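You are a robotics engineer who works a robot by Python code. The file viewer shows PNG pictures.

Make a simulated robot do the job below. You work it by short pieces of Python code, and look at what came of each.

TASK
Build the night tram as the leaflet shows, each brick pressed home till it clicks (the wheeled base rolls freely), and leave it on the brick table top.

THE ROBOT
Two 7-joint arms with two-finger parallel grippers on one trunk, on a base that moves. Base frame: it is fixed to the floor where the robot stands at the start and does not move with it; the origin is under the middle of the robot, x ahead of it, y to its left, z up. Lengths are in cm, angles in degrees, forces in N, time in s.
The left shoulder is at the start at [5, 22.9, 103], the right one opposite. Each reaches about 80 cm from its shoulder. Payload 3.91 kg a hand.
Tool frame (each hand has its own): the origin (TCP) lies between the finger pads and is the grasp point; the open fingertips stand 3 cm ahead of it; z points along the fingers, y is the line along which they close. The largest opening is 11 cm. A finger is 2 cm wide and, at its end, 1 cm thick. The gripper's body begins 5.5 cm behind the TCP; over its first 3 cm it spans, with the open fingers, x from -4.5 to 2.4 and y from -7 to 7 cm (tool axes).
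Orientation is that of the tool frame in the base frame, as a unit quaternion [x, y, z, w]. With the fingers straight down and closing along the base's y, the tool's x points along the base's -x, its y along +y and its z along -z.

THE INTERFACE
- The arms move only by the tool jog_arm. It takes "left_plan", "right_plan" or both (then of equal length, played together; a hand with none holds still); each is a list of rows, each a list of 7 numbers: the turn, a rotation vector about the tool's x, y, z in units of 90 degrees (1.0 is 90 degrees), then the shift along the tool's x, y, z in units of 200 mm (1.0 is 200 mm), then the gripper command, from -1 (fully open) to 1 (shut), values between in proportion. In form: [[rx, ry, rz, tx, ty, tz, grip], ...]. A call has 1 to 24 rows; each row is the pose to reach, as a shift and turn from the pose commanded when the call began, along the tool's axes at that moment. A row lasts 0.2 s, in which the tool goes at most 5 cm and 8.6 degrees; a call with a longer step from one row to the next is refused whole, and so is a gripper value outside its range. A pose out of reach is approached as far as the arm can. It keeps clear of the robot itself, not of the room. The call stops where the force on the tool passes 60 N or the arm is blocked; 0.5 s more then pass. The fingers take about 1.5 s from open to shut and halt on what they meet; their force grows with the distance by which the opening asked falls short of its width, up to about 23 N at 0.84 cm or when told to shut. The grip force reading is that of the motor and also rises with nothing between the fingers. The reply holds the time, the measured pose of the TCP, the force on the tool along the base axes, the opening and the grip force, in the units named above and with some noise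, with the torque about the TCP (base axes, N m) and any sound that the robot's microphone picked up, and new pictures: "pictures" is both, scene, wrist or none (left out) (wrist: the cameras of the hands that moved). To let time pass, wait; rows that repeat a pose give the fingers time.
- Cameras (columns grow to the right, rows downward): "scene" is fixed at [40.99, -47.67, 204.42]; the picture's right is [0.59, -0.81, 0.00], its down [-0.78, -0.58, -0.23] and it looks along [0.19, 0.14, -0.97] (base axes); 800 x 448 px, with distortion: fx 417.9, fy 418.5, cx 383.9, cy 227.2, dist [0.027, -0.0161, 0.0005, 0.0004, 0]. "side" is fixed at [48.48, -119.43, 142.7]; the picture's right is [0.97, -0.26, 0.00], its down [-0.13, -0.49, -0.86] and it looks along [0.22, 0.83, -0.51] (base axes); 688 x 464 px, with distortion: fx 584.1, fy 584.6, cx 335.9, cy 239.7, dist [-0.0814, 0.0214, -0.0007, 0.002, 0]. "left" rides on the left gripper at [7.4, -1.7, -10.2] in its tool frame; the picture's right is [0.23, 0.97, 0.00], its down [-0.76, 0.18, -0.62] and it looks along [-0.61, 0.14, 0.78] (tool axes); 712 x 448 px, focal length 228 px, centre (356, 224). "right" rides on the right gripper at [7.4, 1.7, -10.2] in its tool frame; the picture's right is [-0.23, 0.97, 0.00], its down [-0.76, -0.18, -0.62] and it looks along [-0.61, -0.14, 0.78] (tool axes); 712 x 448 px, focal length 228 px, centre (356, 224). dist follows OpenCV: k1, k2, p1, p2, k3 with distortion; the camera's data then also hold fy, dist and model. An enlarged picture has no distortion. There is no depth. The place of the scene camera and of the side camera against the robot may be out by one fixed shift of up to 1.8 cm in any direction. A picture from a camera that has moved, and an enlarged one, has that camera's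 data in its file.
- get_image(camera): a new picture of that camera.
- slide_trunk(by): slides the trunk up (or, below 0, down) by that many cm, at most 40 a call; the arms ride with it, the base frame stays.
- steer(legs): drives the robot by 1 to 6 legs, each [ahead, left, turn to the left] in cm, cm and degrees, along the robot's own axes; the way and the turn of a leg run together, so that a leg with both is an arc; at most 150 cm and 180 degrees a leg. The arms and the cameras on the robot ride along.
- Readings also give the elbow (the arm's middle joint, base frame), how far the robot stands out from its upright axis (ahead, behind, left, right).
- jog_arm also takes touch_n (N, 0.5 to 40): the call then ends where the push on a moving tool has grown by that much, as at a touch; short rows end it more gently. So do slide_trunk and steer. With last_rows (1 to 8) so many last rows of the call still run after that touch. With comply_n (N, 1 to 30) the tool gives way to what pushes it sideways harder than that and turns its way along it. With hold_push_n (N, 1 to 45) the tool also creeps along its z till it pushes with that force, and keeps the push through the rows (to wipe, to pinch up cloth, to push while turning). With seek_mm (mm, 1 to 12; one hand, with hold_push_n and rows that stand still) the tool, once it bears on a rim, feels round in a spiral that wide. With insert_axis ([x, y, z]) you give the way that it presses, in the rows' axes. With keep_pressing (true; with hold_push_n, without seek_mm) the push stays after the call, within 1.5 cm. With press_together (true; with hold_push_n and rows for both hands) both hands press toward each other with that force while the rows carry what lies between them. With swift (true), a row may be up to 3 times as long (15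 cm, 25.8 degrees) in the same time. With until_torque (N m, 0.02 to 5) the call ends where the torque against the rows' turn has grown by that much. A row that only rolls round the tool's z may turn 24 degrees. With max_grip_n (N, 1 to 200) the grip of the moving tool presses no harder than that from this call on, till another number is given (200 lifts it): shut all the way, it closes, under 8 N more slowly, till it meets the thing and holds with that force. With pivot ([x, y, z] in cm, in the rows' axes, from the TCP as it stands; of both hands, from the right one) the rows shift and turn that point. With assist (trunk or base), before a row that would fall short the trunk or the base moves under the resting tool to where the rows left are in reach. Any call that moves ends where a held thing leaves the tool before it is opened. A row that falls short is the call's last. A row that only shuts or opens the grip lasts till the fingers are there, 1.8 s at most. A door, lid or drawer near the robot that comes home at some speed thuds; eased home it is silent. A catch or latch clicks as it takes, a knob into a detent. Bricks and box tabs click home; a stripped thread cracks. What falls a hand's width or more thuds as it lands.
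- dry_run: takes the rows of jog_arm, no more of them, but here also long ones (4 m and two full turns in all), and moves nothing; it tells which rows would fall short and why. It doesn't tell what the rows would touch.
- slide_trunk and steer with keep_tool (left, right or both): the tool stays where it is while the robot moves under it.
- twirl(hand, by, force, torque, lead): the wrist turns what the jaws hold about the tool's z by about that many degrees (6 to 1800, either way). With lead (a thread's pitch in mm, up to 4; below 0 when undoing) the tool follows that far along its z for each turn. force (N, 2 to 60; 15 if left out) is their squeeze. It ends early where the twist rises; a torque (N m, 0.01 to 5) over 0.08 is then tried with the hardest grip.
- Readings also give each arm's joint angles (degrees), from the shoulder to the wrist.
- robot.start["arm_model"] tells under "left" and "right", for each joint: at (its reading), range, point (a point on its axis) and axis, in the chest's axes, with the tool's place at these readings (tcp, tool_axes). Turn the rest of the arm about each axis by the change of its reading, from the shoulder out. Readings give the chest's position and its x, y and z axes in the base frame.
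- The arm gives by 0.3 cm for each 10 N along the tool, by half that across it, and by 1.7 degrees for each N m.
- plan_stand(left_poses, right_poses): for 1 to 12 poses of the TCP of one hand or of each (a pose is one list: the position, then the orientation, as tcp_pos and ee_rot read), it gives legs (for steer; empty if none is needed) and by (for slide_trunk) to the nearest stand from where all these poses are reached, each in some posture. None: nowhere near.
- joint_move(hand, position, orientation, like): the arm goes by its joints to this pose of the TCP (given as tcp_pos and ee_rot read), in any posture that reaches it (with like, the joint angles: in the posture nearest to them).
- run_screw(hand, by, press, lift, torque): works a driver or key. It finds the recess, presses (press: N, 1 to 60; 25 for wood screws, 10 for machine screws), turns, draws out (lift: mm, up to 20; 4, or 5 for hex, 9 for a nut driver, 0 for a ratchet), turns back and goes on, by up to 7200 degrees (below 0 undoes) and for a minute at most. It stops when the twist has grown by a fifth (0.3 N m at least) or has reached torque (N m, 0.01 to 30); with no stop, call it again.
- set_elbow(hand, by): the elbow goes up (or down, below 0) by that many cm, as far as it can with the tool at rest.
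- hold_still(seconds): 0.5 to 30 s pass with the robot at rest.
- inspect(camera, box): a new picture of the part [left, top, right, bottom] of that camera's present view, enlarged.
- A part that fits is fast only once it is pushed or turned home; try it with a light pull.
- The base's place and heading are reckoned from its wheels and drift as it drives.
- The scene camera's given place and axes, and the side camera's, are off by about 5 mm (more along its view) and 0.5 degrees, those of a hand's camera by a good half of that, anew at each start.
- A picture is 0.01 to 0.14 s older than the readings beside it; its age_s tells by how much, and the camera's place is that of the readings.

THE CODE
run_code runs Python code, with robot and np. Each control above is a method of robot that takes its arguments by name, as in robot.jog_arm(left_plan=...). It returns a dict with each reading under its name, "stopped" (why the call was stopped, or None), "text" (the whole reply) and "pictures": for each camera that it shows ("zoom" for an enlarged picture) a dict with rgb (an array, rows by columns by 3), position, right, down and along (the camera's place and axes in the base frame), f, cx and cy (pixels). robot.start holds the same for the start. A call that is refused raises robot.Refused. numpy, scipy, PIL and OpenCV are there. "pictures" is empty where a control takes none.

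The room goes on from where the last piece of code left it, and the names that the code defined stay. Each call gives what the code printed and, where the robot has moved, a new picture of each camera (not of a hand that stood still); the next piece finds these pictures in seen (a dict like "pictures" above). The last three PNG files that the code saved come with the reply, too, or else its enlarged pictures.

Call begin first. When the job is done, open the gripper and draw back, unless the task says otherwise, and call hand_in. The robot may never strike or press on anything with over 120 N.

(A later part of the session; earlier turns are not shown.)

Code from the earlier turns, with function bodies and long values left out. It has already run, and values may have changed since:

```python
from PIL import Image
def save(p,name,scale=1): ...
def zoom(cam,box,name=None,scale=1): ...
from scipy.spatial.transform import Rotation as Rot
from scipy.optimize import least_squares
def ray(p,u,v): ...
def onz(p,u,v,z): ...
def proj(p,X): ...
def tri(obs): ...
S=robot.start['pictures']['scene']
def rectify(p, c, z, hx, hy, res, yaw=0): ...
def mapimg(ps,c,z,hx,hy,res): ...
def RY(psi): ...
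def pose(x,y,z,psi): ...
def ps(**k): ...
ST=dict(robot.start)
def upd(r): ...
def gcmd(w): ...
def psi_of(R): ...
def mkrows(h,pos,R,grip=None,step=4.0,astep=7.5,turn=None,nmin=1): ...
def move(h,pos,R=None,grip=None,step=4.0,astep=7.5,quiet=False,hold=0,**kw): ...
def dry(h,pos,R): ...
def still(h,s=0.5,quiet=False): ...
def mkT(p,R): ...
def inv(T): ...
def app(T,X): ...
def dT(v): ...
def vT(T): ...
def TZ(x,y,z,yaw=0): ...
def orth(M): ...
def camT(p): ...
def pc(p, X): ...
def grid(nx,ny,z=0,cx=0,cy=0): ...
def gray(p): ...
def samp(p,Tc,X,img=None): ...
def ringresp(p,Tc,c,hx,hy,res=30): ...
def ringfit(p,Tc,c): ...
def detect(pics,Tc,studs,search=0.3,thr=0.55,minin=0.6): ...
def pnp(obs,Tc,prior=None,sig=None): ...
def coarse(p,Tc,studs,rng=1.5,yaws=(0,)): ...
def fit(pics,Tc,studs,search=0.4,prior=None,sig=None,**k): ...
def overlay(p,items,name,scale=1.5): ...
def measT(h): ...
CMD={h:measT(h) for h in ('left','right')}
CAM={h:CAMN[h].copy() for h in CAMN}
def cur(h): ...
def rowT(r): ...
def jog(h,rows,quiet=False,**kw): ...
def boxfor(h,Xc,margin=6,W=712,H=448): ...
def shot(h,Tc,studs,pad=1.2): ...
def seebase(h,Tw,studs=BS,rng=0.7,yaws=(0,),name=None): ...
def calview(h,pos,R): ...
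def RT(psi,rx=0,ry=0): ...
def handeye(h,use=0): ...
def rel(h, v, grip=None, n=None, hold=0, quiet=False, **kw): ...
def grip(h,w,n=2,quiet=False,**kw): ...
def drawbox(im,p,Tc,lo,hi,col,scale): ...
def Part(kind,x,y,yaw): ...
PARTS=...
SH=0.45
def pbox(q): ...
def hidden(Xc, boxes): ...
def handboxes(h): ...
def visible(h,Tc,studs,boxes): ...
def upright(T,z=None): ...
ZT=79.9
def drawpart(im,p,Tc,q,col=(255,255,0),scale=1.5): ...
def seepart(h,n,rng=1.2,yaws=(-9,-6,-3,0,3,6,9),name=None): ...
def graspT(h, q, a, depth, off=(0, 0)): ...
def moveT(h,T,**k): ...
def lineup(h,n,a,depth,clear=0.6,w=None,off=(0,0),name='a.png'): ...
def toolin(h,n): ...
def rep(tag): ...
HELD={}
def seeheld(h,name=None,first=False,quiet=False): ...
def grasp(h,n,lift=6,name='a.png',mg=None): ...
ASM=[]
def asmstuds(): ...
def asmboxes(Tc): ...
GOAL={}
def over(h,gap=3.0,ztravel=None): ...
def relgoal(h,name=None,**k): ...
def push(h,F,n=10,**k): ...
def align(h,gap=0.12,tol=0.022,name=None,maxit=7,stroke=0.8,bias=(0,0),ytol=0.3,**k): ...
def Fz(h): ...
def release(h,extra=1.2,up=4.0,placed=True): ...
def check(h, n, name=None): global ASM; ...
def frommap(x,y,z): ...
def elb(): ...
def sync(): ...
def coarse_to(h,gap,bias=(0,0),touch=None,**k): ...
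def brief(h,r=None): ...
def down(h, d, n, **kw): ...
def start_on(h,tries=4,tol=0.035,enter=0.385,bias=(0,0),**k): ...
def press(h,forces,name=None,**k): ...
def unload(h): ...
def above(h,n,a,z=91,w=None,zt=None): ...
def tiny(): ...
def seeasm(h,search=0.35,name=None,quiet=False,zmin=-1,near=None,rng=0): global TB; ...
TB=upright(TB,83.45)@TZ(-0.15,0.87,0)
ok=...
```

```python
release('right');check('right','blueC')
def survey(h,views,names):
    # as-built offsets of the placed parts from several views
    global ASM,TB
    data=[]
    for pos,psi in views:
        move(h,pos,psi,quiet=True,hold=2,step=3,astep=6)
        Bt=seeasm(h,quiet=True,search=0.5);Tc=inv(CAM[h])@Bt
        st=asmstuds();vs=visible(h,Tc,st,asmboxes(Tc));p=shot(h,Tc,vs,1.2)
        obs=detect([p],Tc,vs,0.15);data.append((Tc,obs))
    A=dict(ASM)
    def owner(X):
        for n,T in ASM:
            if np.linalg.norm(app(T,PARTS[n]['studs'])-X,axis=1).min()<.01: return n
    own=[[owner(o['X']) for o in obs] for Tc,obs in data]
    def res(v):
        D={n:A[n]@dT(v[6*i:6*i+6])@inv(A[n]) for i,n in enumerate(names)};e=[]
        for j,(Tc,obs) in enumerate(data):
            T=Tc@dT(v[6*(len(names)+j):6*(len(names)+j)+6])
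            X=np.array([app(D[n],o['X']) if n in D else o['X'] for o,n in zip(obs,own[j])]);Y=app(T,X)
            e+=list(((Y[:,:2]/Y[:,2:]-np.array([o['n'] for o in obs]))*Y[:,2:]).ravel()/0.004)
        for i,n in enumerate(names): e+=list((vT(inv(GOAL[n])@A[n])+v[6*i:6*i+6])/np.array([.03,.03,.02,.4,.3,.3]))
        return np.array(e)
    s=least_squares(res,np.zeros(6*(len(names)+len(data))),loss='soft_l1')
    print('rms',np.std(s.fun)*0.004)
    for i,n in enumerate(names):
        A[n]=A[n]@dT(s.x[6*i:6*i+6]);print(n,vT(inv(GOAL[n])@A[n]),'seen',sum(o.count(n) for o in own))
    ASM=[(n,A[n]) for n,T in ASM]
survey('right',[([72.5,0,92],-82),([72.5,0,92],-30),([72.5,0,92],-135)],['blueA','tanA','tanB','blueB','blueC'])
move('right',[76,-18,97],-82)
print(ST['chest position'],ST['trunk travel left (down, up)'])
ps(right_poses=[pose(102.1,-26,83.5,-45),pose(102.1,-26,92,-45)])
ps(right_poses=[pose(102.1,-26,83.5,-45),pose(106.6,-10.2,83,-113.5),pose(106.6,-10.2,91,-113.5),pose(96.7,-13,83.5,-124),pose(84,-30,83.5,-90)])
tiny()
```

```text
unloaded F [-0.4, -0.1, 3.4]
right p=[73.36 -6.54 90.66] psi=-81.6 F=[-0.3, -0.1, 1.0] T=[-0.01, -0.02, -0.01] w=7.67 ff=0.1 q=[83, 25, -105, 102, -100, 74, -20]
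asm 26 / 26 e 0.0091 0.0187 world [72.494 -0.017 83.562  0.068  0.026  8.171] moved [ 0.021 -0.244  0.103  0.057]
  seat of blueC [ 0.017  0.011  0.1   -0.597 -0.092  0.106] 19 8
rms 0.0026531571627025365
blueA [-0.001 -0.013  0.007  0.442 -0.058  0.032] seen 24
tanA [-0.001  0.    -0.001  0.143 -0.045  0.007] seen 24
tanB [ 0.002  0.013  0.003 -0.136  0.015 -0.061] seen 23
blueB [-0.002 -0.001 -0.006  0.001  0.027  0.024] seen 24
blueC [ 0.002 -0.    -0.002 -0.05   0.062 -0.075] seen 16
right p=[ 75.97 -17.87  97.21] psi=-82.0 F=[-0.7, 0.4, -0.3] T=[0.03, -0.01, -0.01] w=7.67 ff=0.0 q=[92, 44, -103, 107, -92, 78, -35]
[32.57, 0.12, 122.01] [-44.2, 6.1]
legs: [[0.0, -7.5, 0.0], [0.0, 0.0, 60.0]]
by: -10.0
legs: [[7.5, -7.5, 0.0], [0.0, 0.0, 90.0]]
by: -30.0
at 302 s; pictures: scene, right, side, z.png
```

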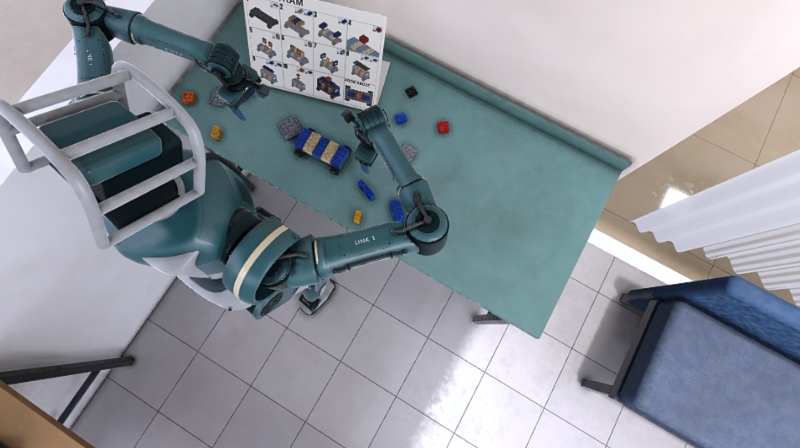

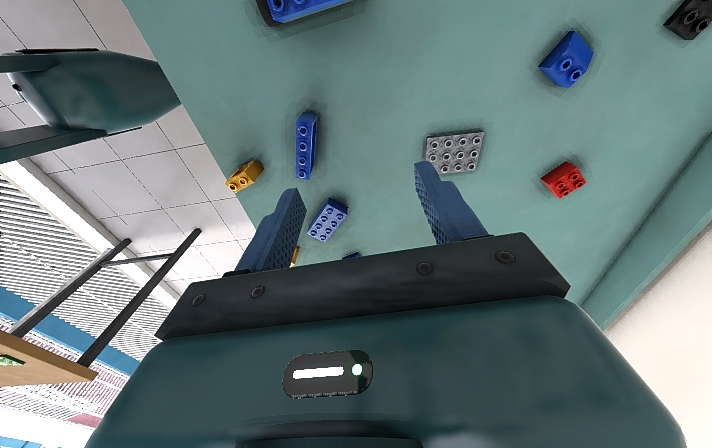

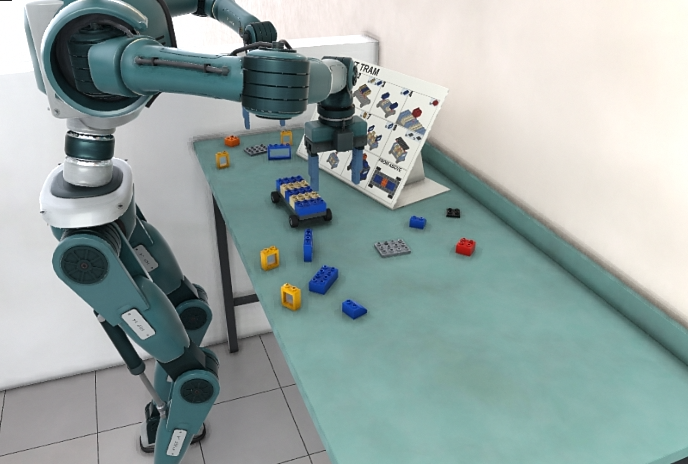

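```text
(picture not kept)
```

```python
move('right',[85,-25,97],-70,quiet=True)
move('left',[64,20,102],90,quiet=True)
r=upd(robot.steer(legs=[[0,-10,0],[0,0,50]],keep_tool='right'));print(r['text']);sync()
```

```text
time: 313.5
left_tcp_pos: [38.5, 27.22, 102.01]
left_ee_rot: [0.934, -0.358, -0.003, -0.001]
left_contact_force: [0.3, 0.0, -0.2]
left_wrist_torque: [0.02, -0.01, 0.0]
left_grip_width: 7.65
left_finger_force: 0.0
left_joint angles: [97.4, 59.5, -99.2, 135.5, -89.3, 85.8, -14.2]
left_elbow: [11.45, 39.83, 123.46]
right_tcp_pos: [84.38, -26.36, 97.18]
right_ee_rot: [0.587, 0.809, 0.002, 0.001]
right_contact_force: [-0.4, -1.0, 0.1]
right_wrist_torque: [0.01, 0.03, 0.02]
right_grip_width: 7.67
right_finger_force: 0.0
right_joint angles: [86.7, 116.7, -99.2, 123.3, -95.6, 78.8, -53.0]
right_elbow: [65.78, -49.19, 121.66]
trunk travel left (down, up): [-43.5, 6.8]
robot x, y, heading: [32.48, -9.6, 48.2]
stands out: [37.2, 29.5, 54.7, 57.1]
chest position: [32.27, -9.66, 121.54]
chest axes: [[0.6692, 0.743, 0.0], [-0.743, 0.6692, 0.0], [0.0, 0.0, 1.0]]
at 314 s; pictures: scene, right, left, side
```

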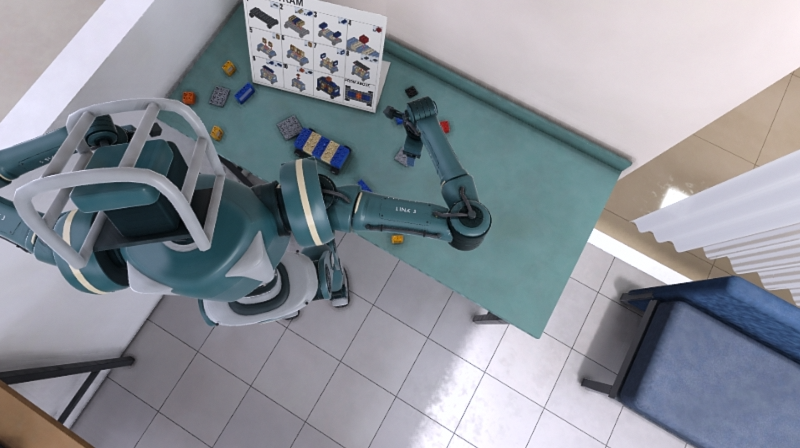

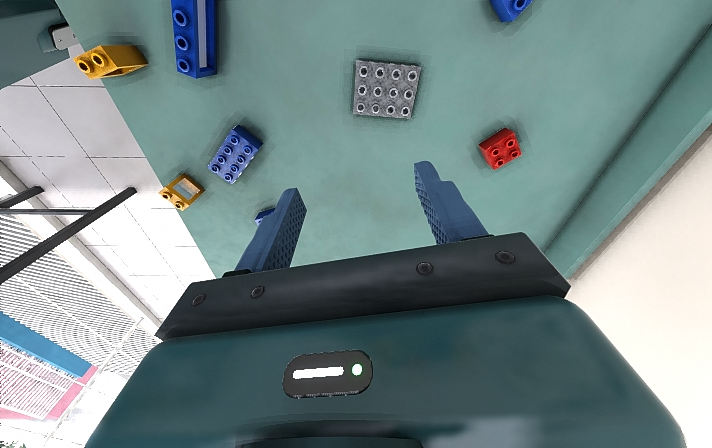

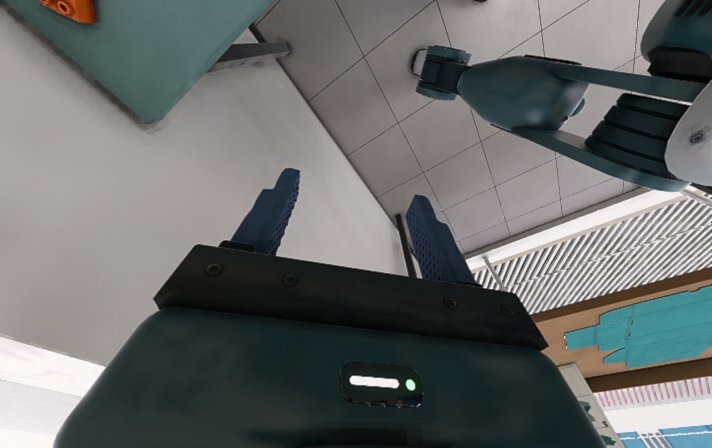

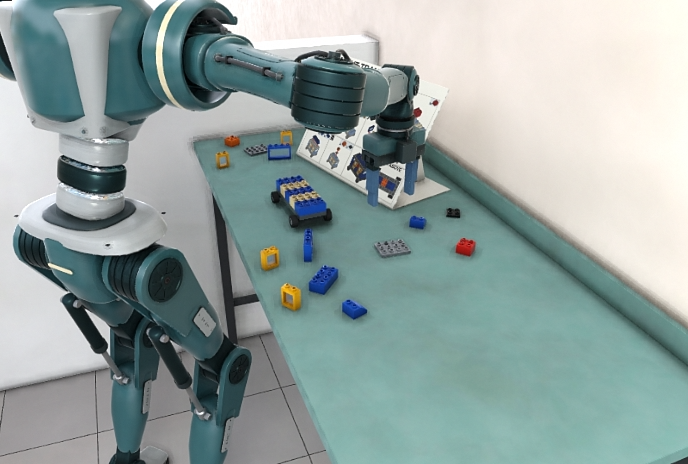

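```python
def reframe(old,new):
    global TB
    D=upright(new,0)@inv(upright(old,0))
    for n,q in PARTS.items(): q['T']=D@q['T']
    TB=D@TB;print('frame shift',vT(D));return D
old=TZ(87.32,-21.92,81,1.41)
PARTS['g34R']['T']=TZ(86.9,-23.3,81,-0.5)
seepart('right','g34R',rng=0.7,name='a.png');new=PARTS['g34R']['T'].copy()
D1=reframe(old,new);PARTS['g34R']['T']=new
seepart('right','red',rng=0.8,name='b.png')
for n in ('black','slA'): print(n,vT(PARTS[n]['T']))
print(vT(TB))
dry('right',[101.5,-27.8,83.6],-47)
dry('right',[106.6,-12,83],-115)
dry('right',[72.7,-1,89],-83)
```

```text
g34R n 8 / 12 e 0.0012 world [ 87.011 -23.914  81.055   0.015  -0.      0.74 ]
frame shift [-0.047 -0.974  0.     0.     0.    -0.67 ]
red n 2 / 4 e 0.0007 world [102.564 -28.11   82.305   0.003  -0.006  43.865]
black [106.454 -12.4    80.991   0.      0.    -24.199]
slA [ 96.493 -15.049  82.27    0.      0.    -35.112]
[72.497 -1.792 83.471  0.024 -0.26   7.431]
every row is in reach
every row is in reach
every row is in reach
at 314 s; pictures: scene, side, a.png, b.png
```

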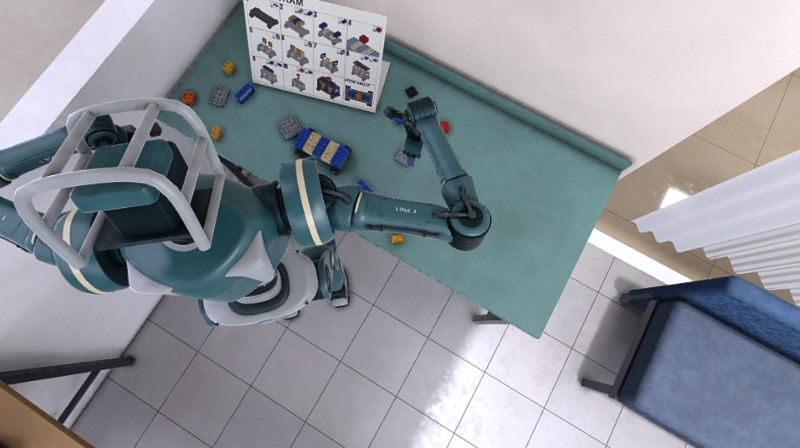

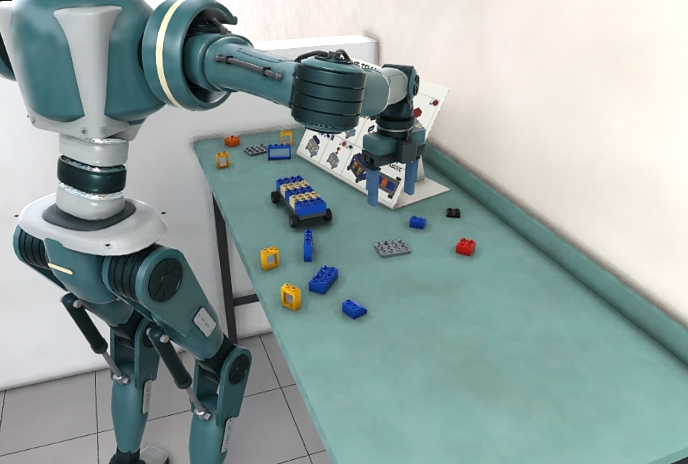

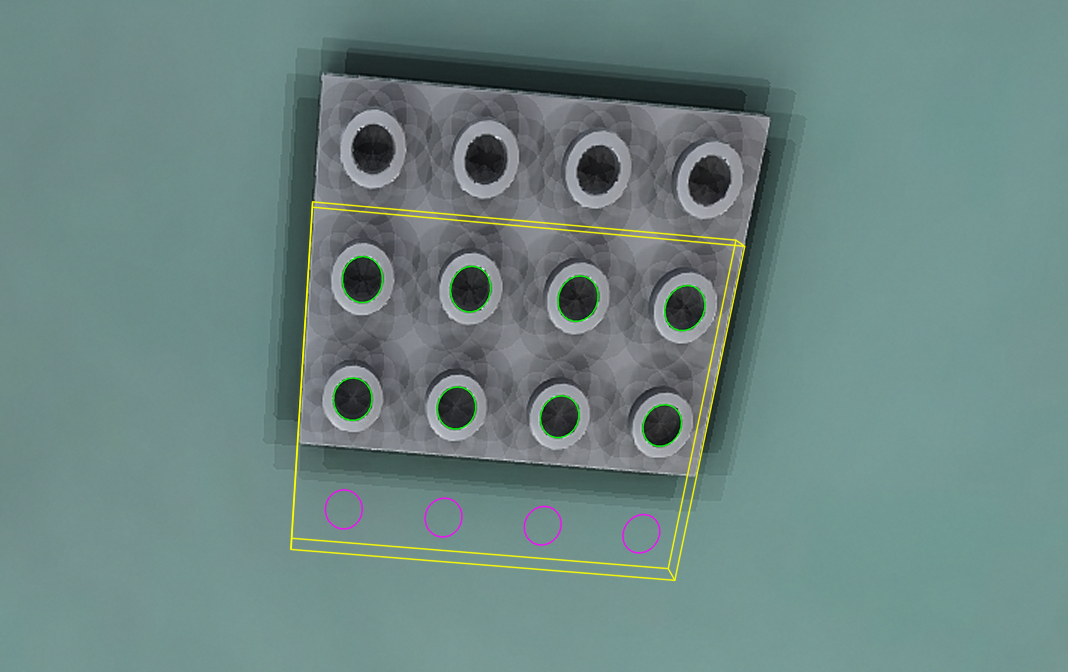

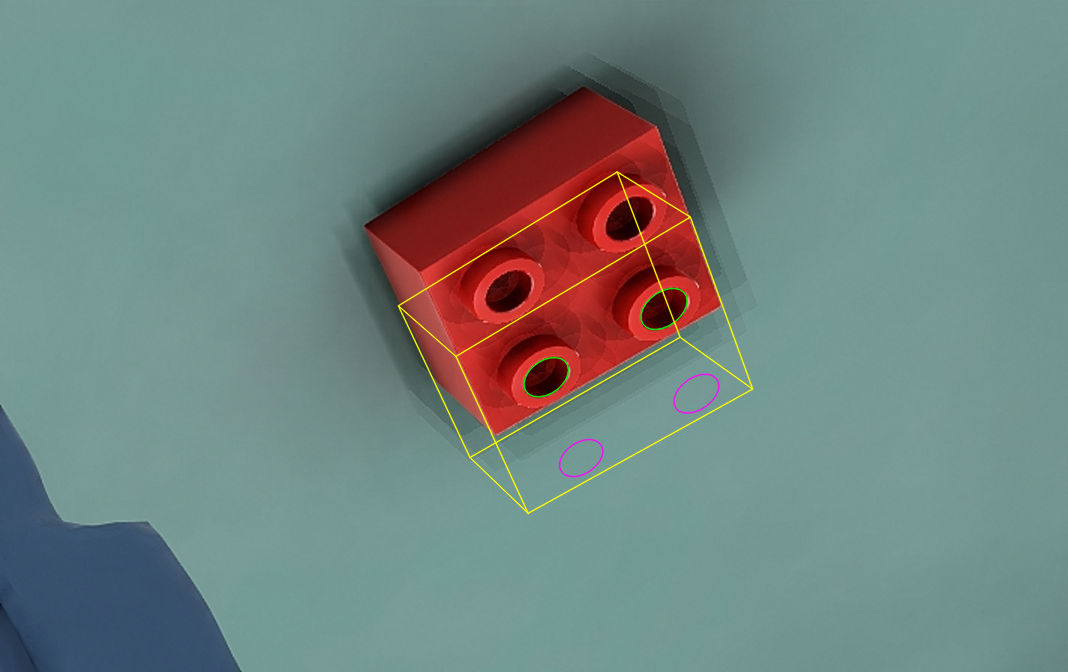

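```python
_seepart=seepart
def seepart(h,n,**k):
    import io,contextlib
    buf=io.StringIO()
    with contextlib.redirect_stdout(buf): T=_seepart(h,n,**k)
    s=buf.getvalue();a=s.split(' n ')[1].split()
    if k.get('rng',1.2)>0.4 or a[0]!=a[2]: print(s,end='')
    if int(a[0])<0.8*int(a[2]): raise RuntimeError('not all studs found')
    return T
old=PARTS['g34R']['T'].copy();redT=PARTS['red']['T'].copy()
PARTS['g34R']['T']=old@TZ(0,1.6,0);seepart('right','g34R',rng=0.7);new=PARTS['g34R']['T'].copy()
D2=reframe(old,new);PARTS['g34R']['T']=new
PARTS['red']['T']=redT@TZ(0,1.6,0);seepart('right','red',rng=0.8)
for uv,z in [((450,88),80),((450,70),86)]: print('rim',onz(S,*uv,z))
above('right','slA',-90,z=91,zt=95,w=4.8)
lineup('right','slA',-90,1.3)
zoom('side',[370,110,480,240],'c.png',1.5);
```

```text
g34R n 12 / 12 e 0.0015 world [ 86.99  -22.314  81.053  -0.005  -0.013   0.737]
frame shift [-0.02   1.603  0.     0.     0.    -0.003]
red n 4 / 4 e 0.0011 world [101.432 -26.948  82.334  -0.023  -0.036  43.88 ]
rim [116.229 -19.63   80.   ]
rim [117.871 -17.387  86.   ]
right p=[ 96.53 -13.61  90.85] psi=-125.0 F=[0.5, 0.6, 1.2] T=[0.02, 0.04, 0.01] w=4.78 ff=0.0 q=[79, 81, -98, 90, -92, 71, 2]
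slA n 2 / 2 e 0.0009 world [ 96.354 -13.721  82.316  -0.      0.002 -36.547]
  err [-0.043 -0.004  0.031  0.052 -0.038 -0.62 ]
  err [-0.051 -0.014  0.043  0.065 -0.064 -0.017]
right p=[ 96.45 -13.7   85.84] psi=-126.3 F=[0.4, -0.2, -0.1] T=[0.02, 0.04, 0.0] w=4.78 ff=0.2 q=[74, 77, -103, 86, -92, 62, 4]
at 318 s; pictures: scene, right, side, a.png, c.png
```

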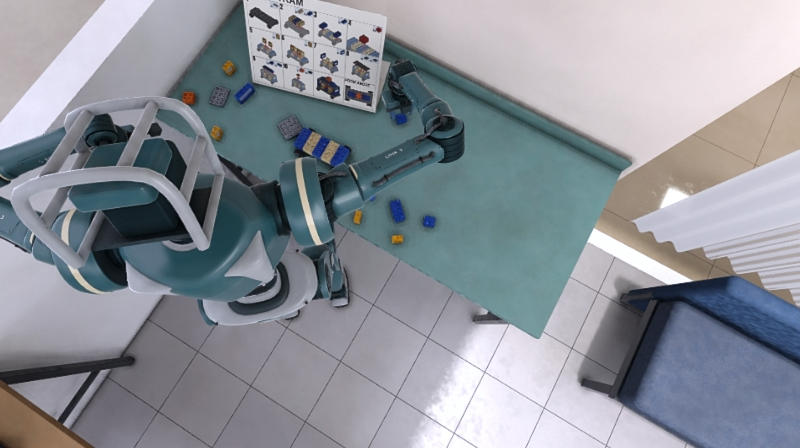

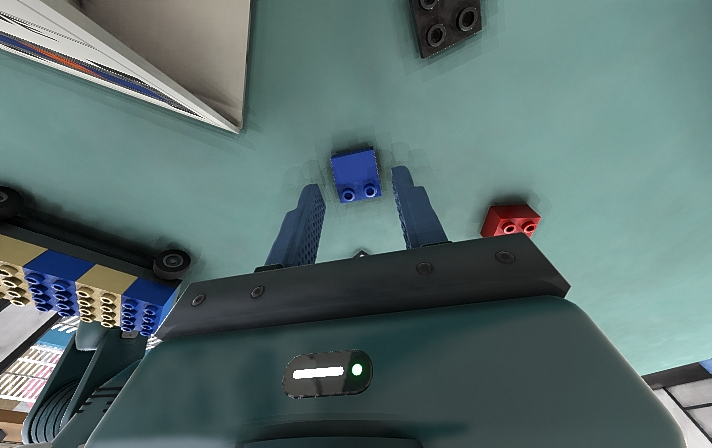

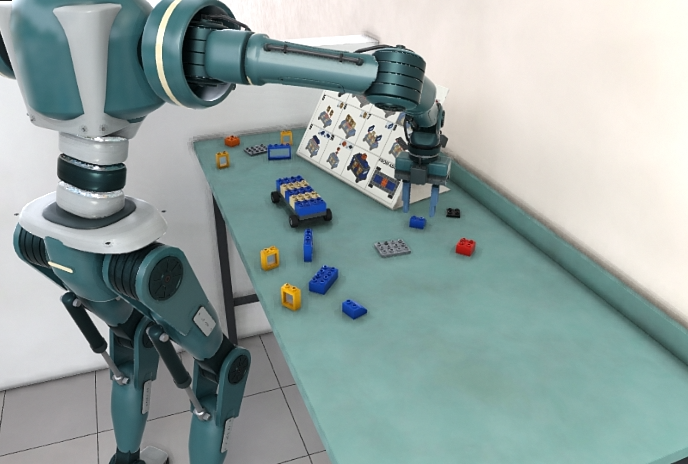

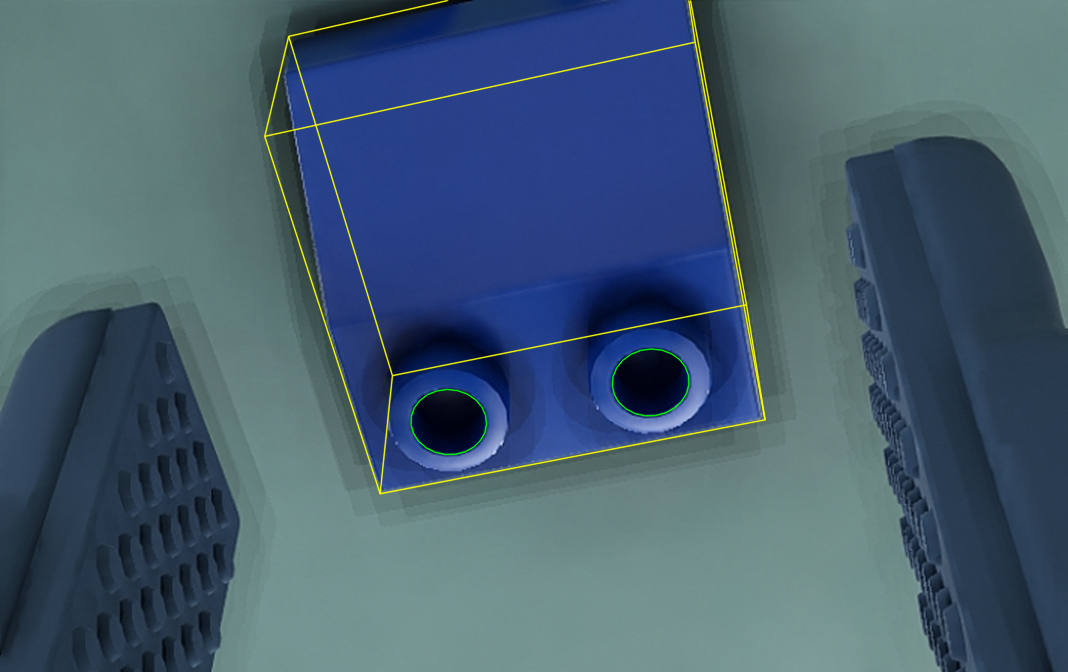

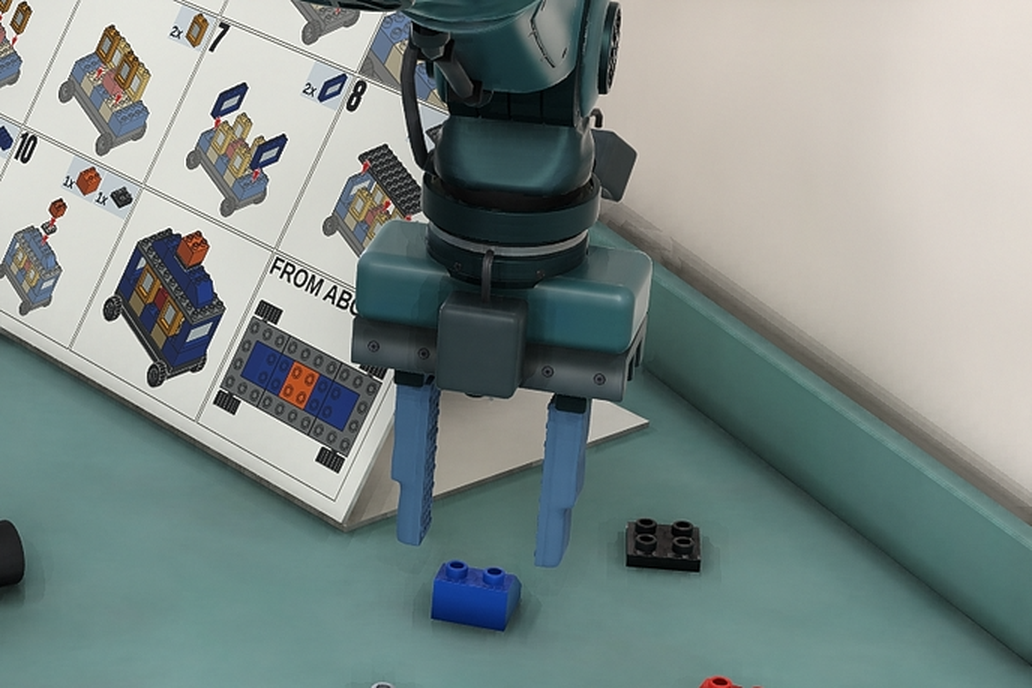

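```python
def putdown(h,x,y,yaw,zt=90,mid=None):
    n,Tt=HELD[h];q=PARTS[n]
    T=TZ(x,y,ZT+q['h']+SH+0.6,yaw)@inv(Tt);p,R=cur(h)
    if mid is not None: r=move(h,[T[0,3],T[1,3],max(zt,p[2])],mid,quiet=True,step=3,astep=6);assert not r['stopped']
    r=move(h,[T[0,3],T[1,3],max(zt,p[2])],Rot.from_matrix(T[:3,:3]),quiet=True,step=3,astep=6);assert not r['stopped'] and 'off' not in r
    r=moveT(h,T,step=1.5,hold=2,quiet=True);assert not r['stopped']
    r=down(h,1.4,16,touch_n=2.5,hold=1)
    q['T']=upright(CMD[h]@Tt)
    release(h,extra=1.4,up=4,placed=False)
    seepart(h,n,rng=0.6)
grasp('right','slA',lift=5,name='a.png')
move('right',[90,-24,90],-126,quiet=True,step=3)
putdown('right',83,-32,-150,mid=-170)
```

```text
right p=[ 96.34 -13.85  83.47] psi=-126.3 F=[-0.5, -0.1, 0.4] T=[0.06, -0.02, 0.04] w=4.78 ff=0.1 q=[71, 75, -103, 84, -92, 58, 4]
  before closing [ 0.057  0.047  0.106 -0.064  0.064 -0.083]
right p=[ 96.34 -13.75  83.5 ] psi=-126.1 F=[-0.3, 0.5, 0.5] T=[0.0, -0.04, 0.01] w=3.06 ff=23.0 q=[71, 75, -103, 83, -91, 59, 3]
right p=[ 96.33 -13.76  83.49] psi=-126.0 F=[0.1, -0.4, -1.3] T=[-0.01, -0.01, 0.0] w=3.06 ff=23.2 q=[71, 75, -103, 83, -91, 59, 3]
right p=[ 96.48 -13.77  88.57] psi=-126.1 F=[0.8, -0.2, 0.1] T=[0.05, 0.02, -0.01] w=3.06 ff=23.1 q=[76, 79, -100, 88, -92, 66, 4]
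held slA 2 e 0.0005 dev from plan (part frame) [-0.012  0.039  0.096 -0.062  0.061 -0.058]
right p=[ 83.15 -32.07  83.42] psi=120.0 F=[0.0, -0.5, -0.2] T=[-0.02, 0.01, 0.0] w=3.06 ff=22.2 q=[70, 112, -115, 113, -102, 47, 112] | stopped in row 11 (right hand): touch
  unloaded F [0.0, -0.5, -0.2]
right p=[ 83.05 -32.09  87.31] psi=120.0 F=[0.8, -0.7, -0.2] T=[0.02, 0.02, 0.03] w=4.59 ff=0.0 q=[69, 117, -108, 117, -99, 54, 110]
slA n 2 / 2 e 0.0 world [  83.191  -32.088   82.268   -0.      -0.    -149.992]
at 336 s; pictures: scene, right, side, a.png
```

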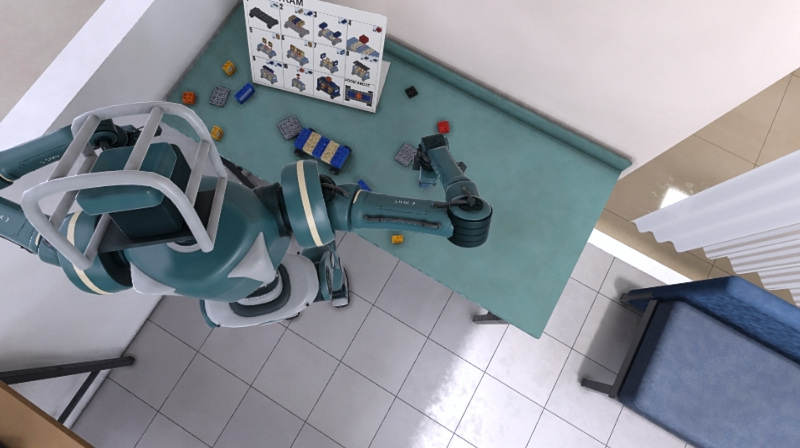

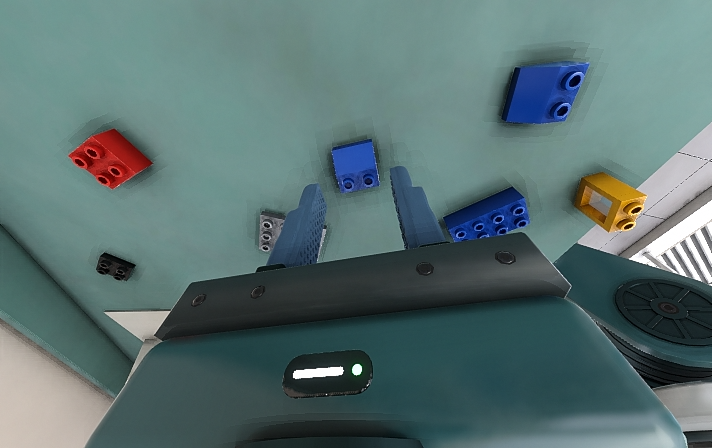

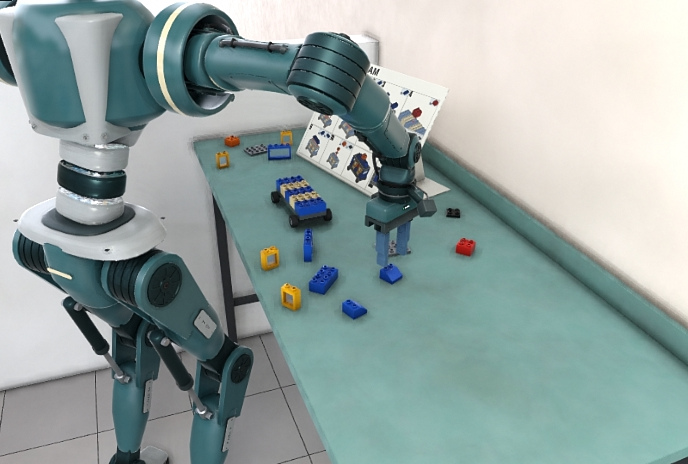

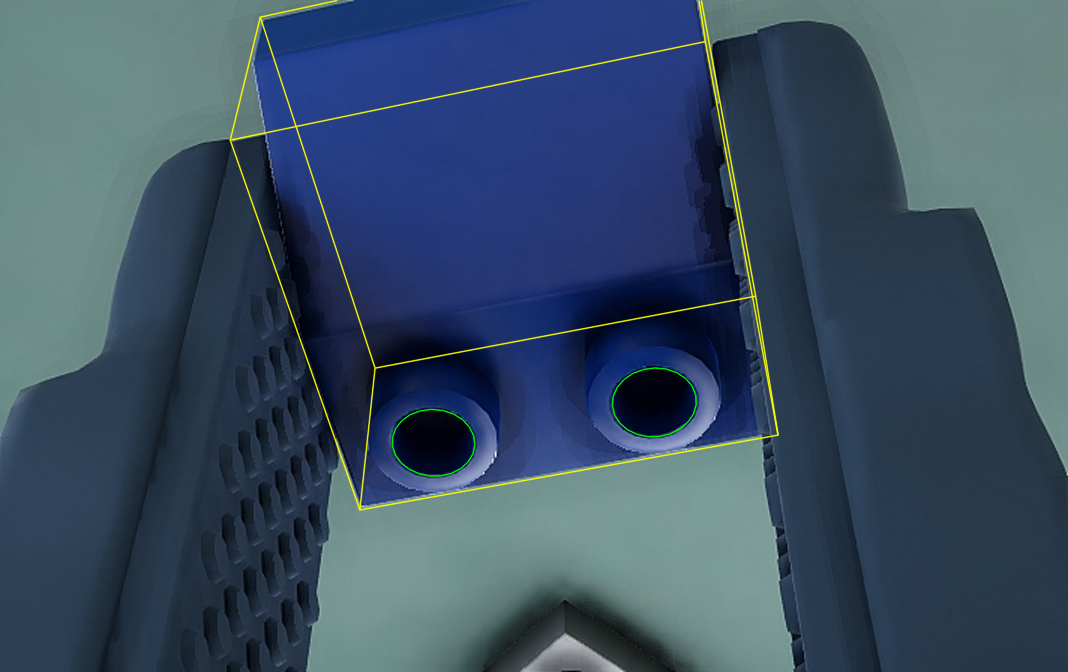

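```python
move('right',[90,-28,91],-250,quiet=True)
dry('right',[106.4,-10.8,88],-294)
r=move('right',[102,-19,91],-294,step=3,astep=6)
above('right','black',90,z=88.5,w=4.8)
lineup('right','black',90,0.5,clear=0.5)
zoom('side',[370,110,500,250],'c.png',1.5);
```

```text
every row is in reach
right p=[101.93 -18.78  91.04] psi=65.8 F=[1.1, -0.1, 0.1] T=[0.02, 0.02, 0.02] w=4.59 ff=0.1 q=[72, 82, -88, 77, -89, 74, 157]
right p=[106.36 -10.88  88.38] psi=65.8 F=[0.8, 0.6, 0.1] T=[-0.04, -0.01, 0.0] w=4.8 ff=0.0 q=[75, 63, -91, 55, -88, 74, 154]
black n 4 / 4 e 0.0011 world [106.405 -11.307  80.998   0.003   0.009 -25.358]
Traceback (most recent call last):
  File "code48", line 6, in <module>
    lineup('right','black',90,0.5,clear=0.5)
    ~~~~~~^^^^^^^^^^^^^^^^^^^^^^^^^^^^^^^^^^
  File "code19", line 57, in lineup
    Tt=seepart(h,n,rng=0.3,name=name)
  File "code46", line 6, in seepart
    with contextlib.redirect_stdout(buf): T=_seepart(h,n,**k)
                                            ~~~~~~~~^^^^^^^^^
  File "code19", line 38, in seepart
    overlay(p,[(Tc,q['studs'],obs,(0,255,0))],'a.png'); raise RuntimeError('part not found '+n)
                                                        ^^^^^^^^^^^^^^^^^^^^^^^^^^^^^^^^^^^^^^^
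RuntimeError: part not found black
at 342 s; pictures: scene, right, side, a.png
```

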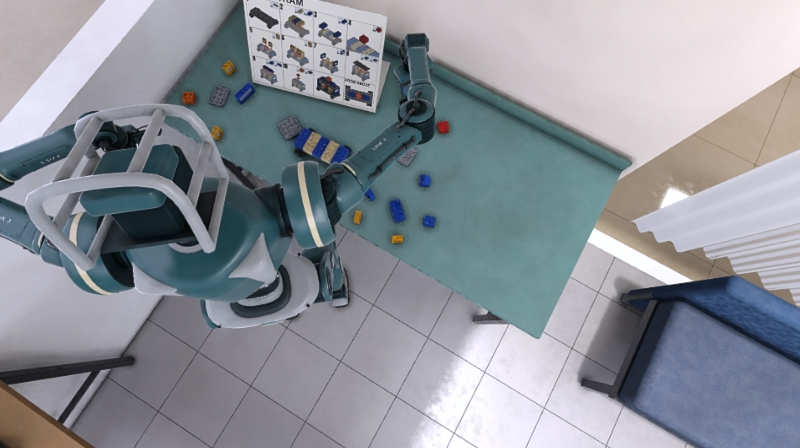

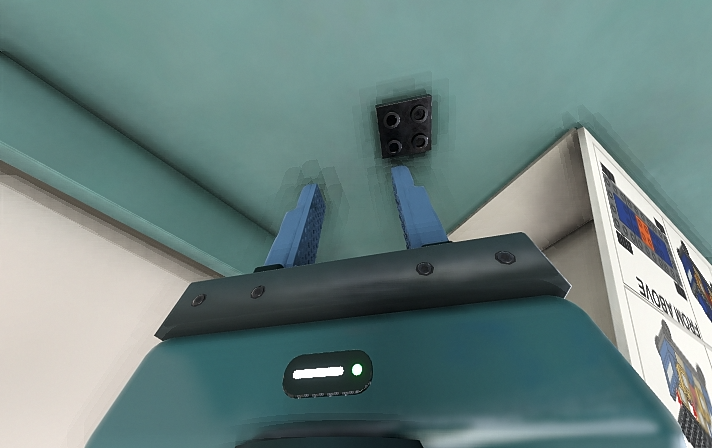

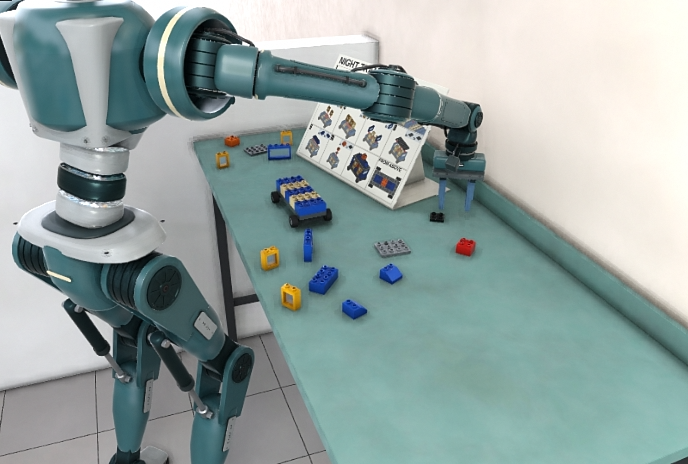

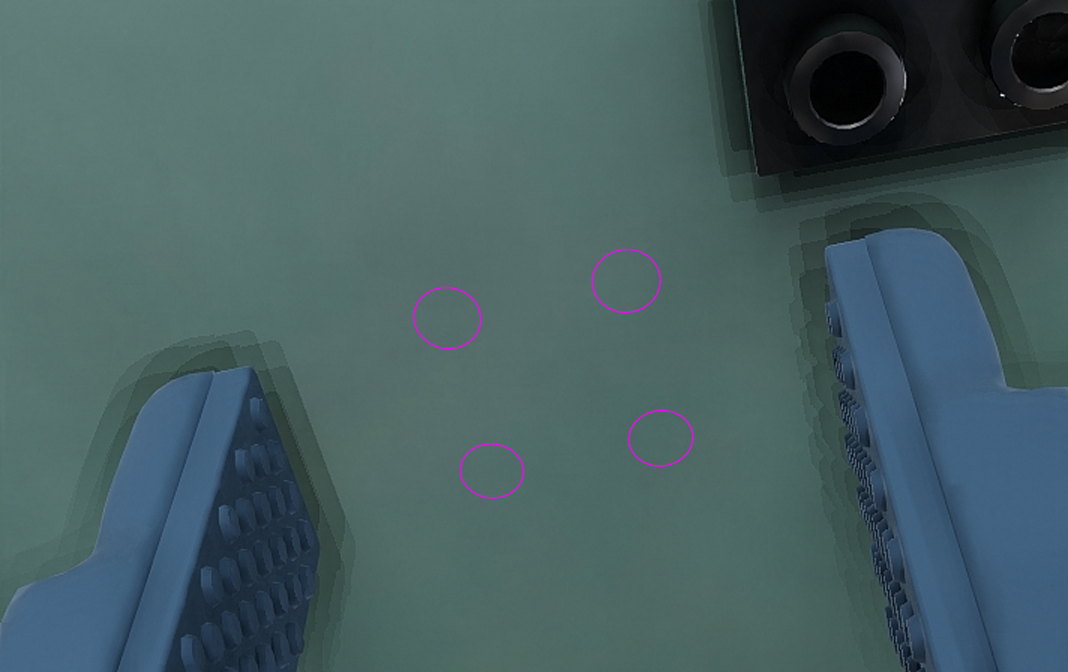

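```python
print(ST['text']);print(vT(CMD['right']),vT(measT('right')))
a=zoom('side',[370,110,500,250],'a.png',1.5)
b=zoom('scene',[235,0,480,150],'b.png',1.5)
c=zoom('side',[0,150,300,464],'c.png',1.2)
```

```text
time: 341.5
left_tcp_pos: [38.49, 27.23, 102.02]
left_ee_rot: [0.934, -0.358, -0.003, -0.001]
left_contact_force: [0.2, -0.2, 0.3]
left_wrist_torque: [0.0, 0.0, -0.01]
left_grip_width: 7.65
left_finger_force: 0.1
left_joint angles: [99.5, 59.6, -97.5, 135.5, -86.1, 87.5, -14.4]
left_elbow: [11.16, 39.3, 122.46]
right_tcp_pos: [106.32, -11.26, 84.41]
right_ee_rot: [-0.537, 0.844, -0.003, -0.002]
right_contact_force: [-1.2, 0.4, 0.3]
right_wrist_torque: [-0.05, 0.01, 0.04]
right_grip_width: 4.8
right_finger_force: 0.0
right_joint angles: [69.9, 59.9, -91.2, 49.9, -85.8, 69.5, 152.3]
right_elbow: [82.7, -26.32, 113.92]
right joints allow a turn about the tool's z of: [20.0, -320.0]
trunk travel left (down, up): [-42.1, 8.2]
robot x, y, heading: [32.48, -9.6, 48.2]
stands out: [53.2, 29.5, 54.7, 62.1]
chest position: [32.28, -9.62, 119.89]
chest axes: [[0.6692, 0.7431, 0.0001], [-0.7431, 0.6692, -0.0001], [-0.0001, 0.0, 1.0]]
[ 106.384  -11.295   84.551   96.305 -152.002    0.135] [ 106.32   -11.26    84.41    96.503 -151.673    0.539]
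at 342 s; pictures: a.png, b.png, c.png
```

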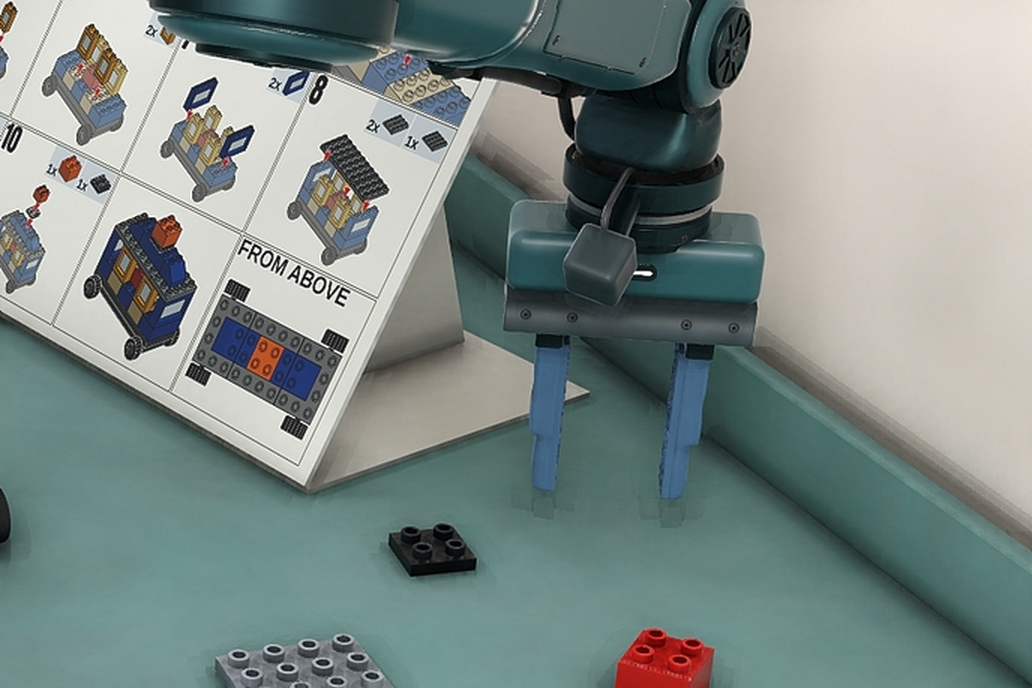

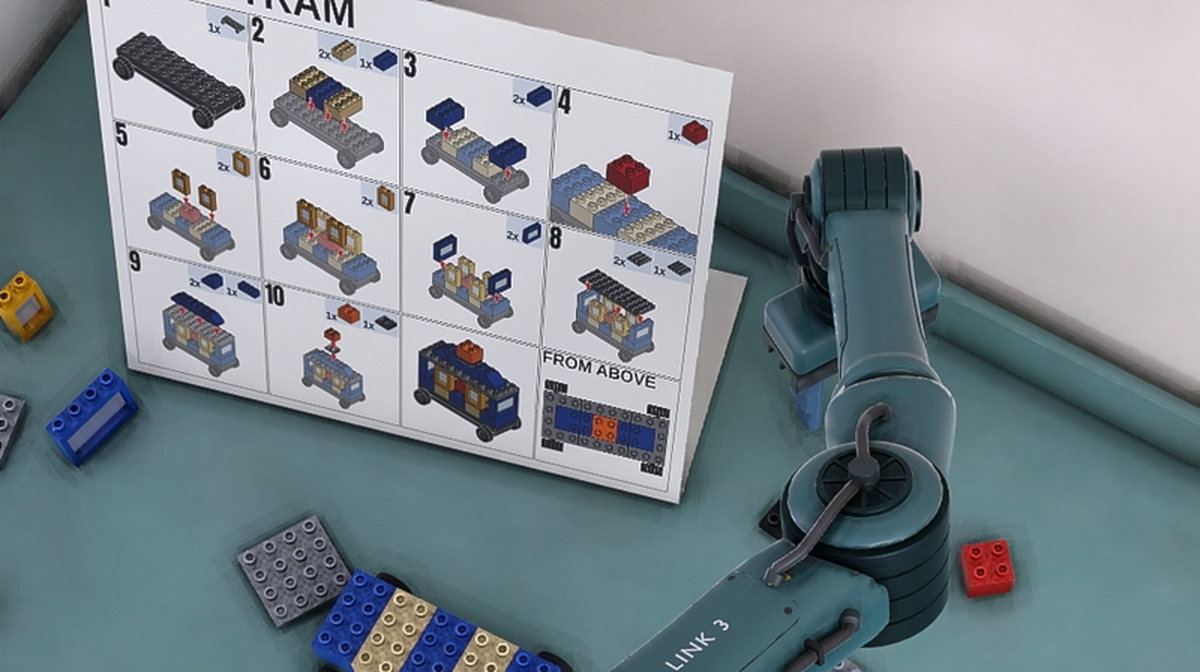

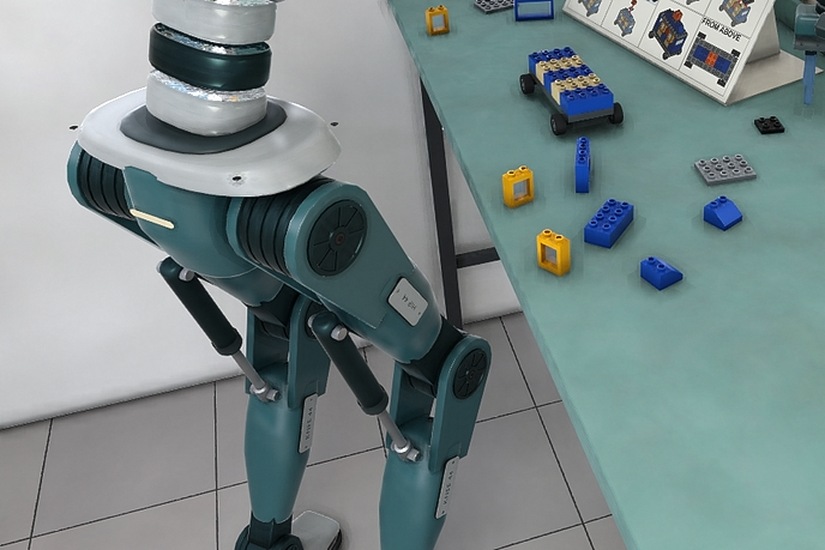

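```python
pr=robot.get_image(camera='right')['pictures']['right']
Wc=CMD['right']@CAM['right']
d=Wc[:3,:3]@np.array([(406-356)/228.2,(130-224)/228.2,1]);X=Wc[:3,3]+d*(81-Wc[2,3])/d[2];print(X)
PARTS['black']['T']=TZ(X[0],X[1],81,-25)
seepart('right','black',rng=1.0,yaws=range(-20,21,4),name='b.png')
down('right',-3,4,quiet=True)
above('right','black',90,z=87,w=4.8)
lineup('right','black',90,0.5,clear=0.9)
```

```text
[101.817 -12.38   81.   ]
Traceback (most recent call last):
  File "code50", line 6, in <module>
    seepart('right','black',rng=1.0,yaws=range(-20,21,4),name='b.png')
    ~~~~~~~^^^^^^^^^^^^^^^^^^^^^^^^^^^^^^^^^^^^^^^^^^^^^^^^^^^^^^^^^^^
  File "code46", line 6, in seepart
    with contextlib.redirect_stdout(buf): T=_seepart(h,n,**k)
                                            ~~~~~~~~^^^^^^^^^
  File "code19", line 38, in seepart
    overlay(p,[(Tc,q['studs'],obs,(0,255,0))],'a.png'); raise RuntimeError('part not found '+n)
                                                        ^^^^^^^^^^^^^^^^^^^^^^^^^^^^^^^^^^^^^^^
RuntimeError: part not found black
at 342 s; pictures: a.png
```

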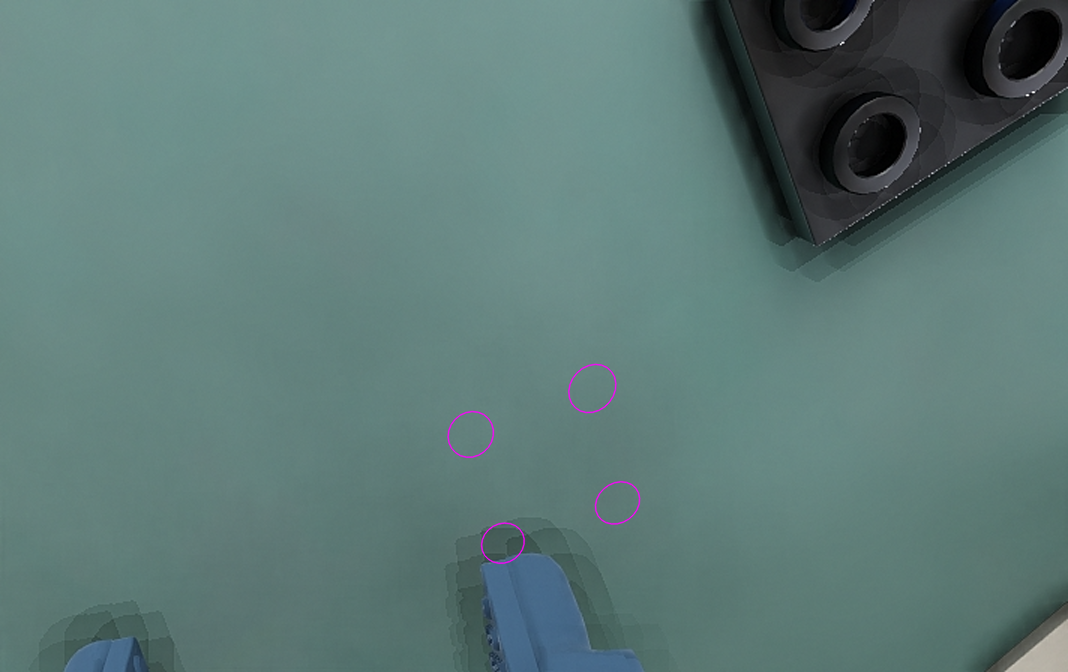

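```python
ims=[]
for i in range(3):
    p=robot.get_image(camera='right')['pictures']['right'];ims.append(p['rgb'][:230,280:640])
    r=still('right',1)
Image.fromarray(np.hstack(ims)).save('a.png')
```

```text
right p=[106.34 -11.29  84.4 ] psi=64.9 F=[0.1, 0.4, 0.0] T=[0.02, 0.01, 0.0] w=4.8 ff=0.0 q=[70, 60, -91, 50, -86, 70, 152]
right p=[106.34 -11.28  84.4 ] psi=64.9 F=[-0.2, -0.2, -0.7] T=[0.0, 0.02, 0.0] w=4.8 ff=0.1 q=[70, 60, -91, 50, -86, 70, 152]
right p=[106.34 -11.28  84.4 ] psi=64.9 F=[-0.2, -0.3, -0.3] T=[0.04, 0.0, 0.03] w=4.8 ff=0.0 q=[70, 60, -91, 50, -86, 70, 152]
at 345 s; pictures: scene, side, a.png
```

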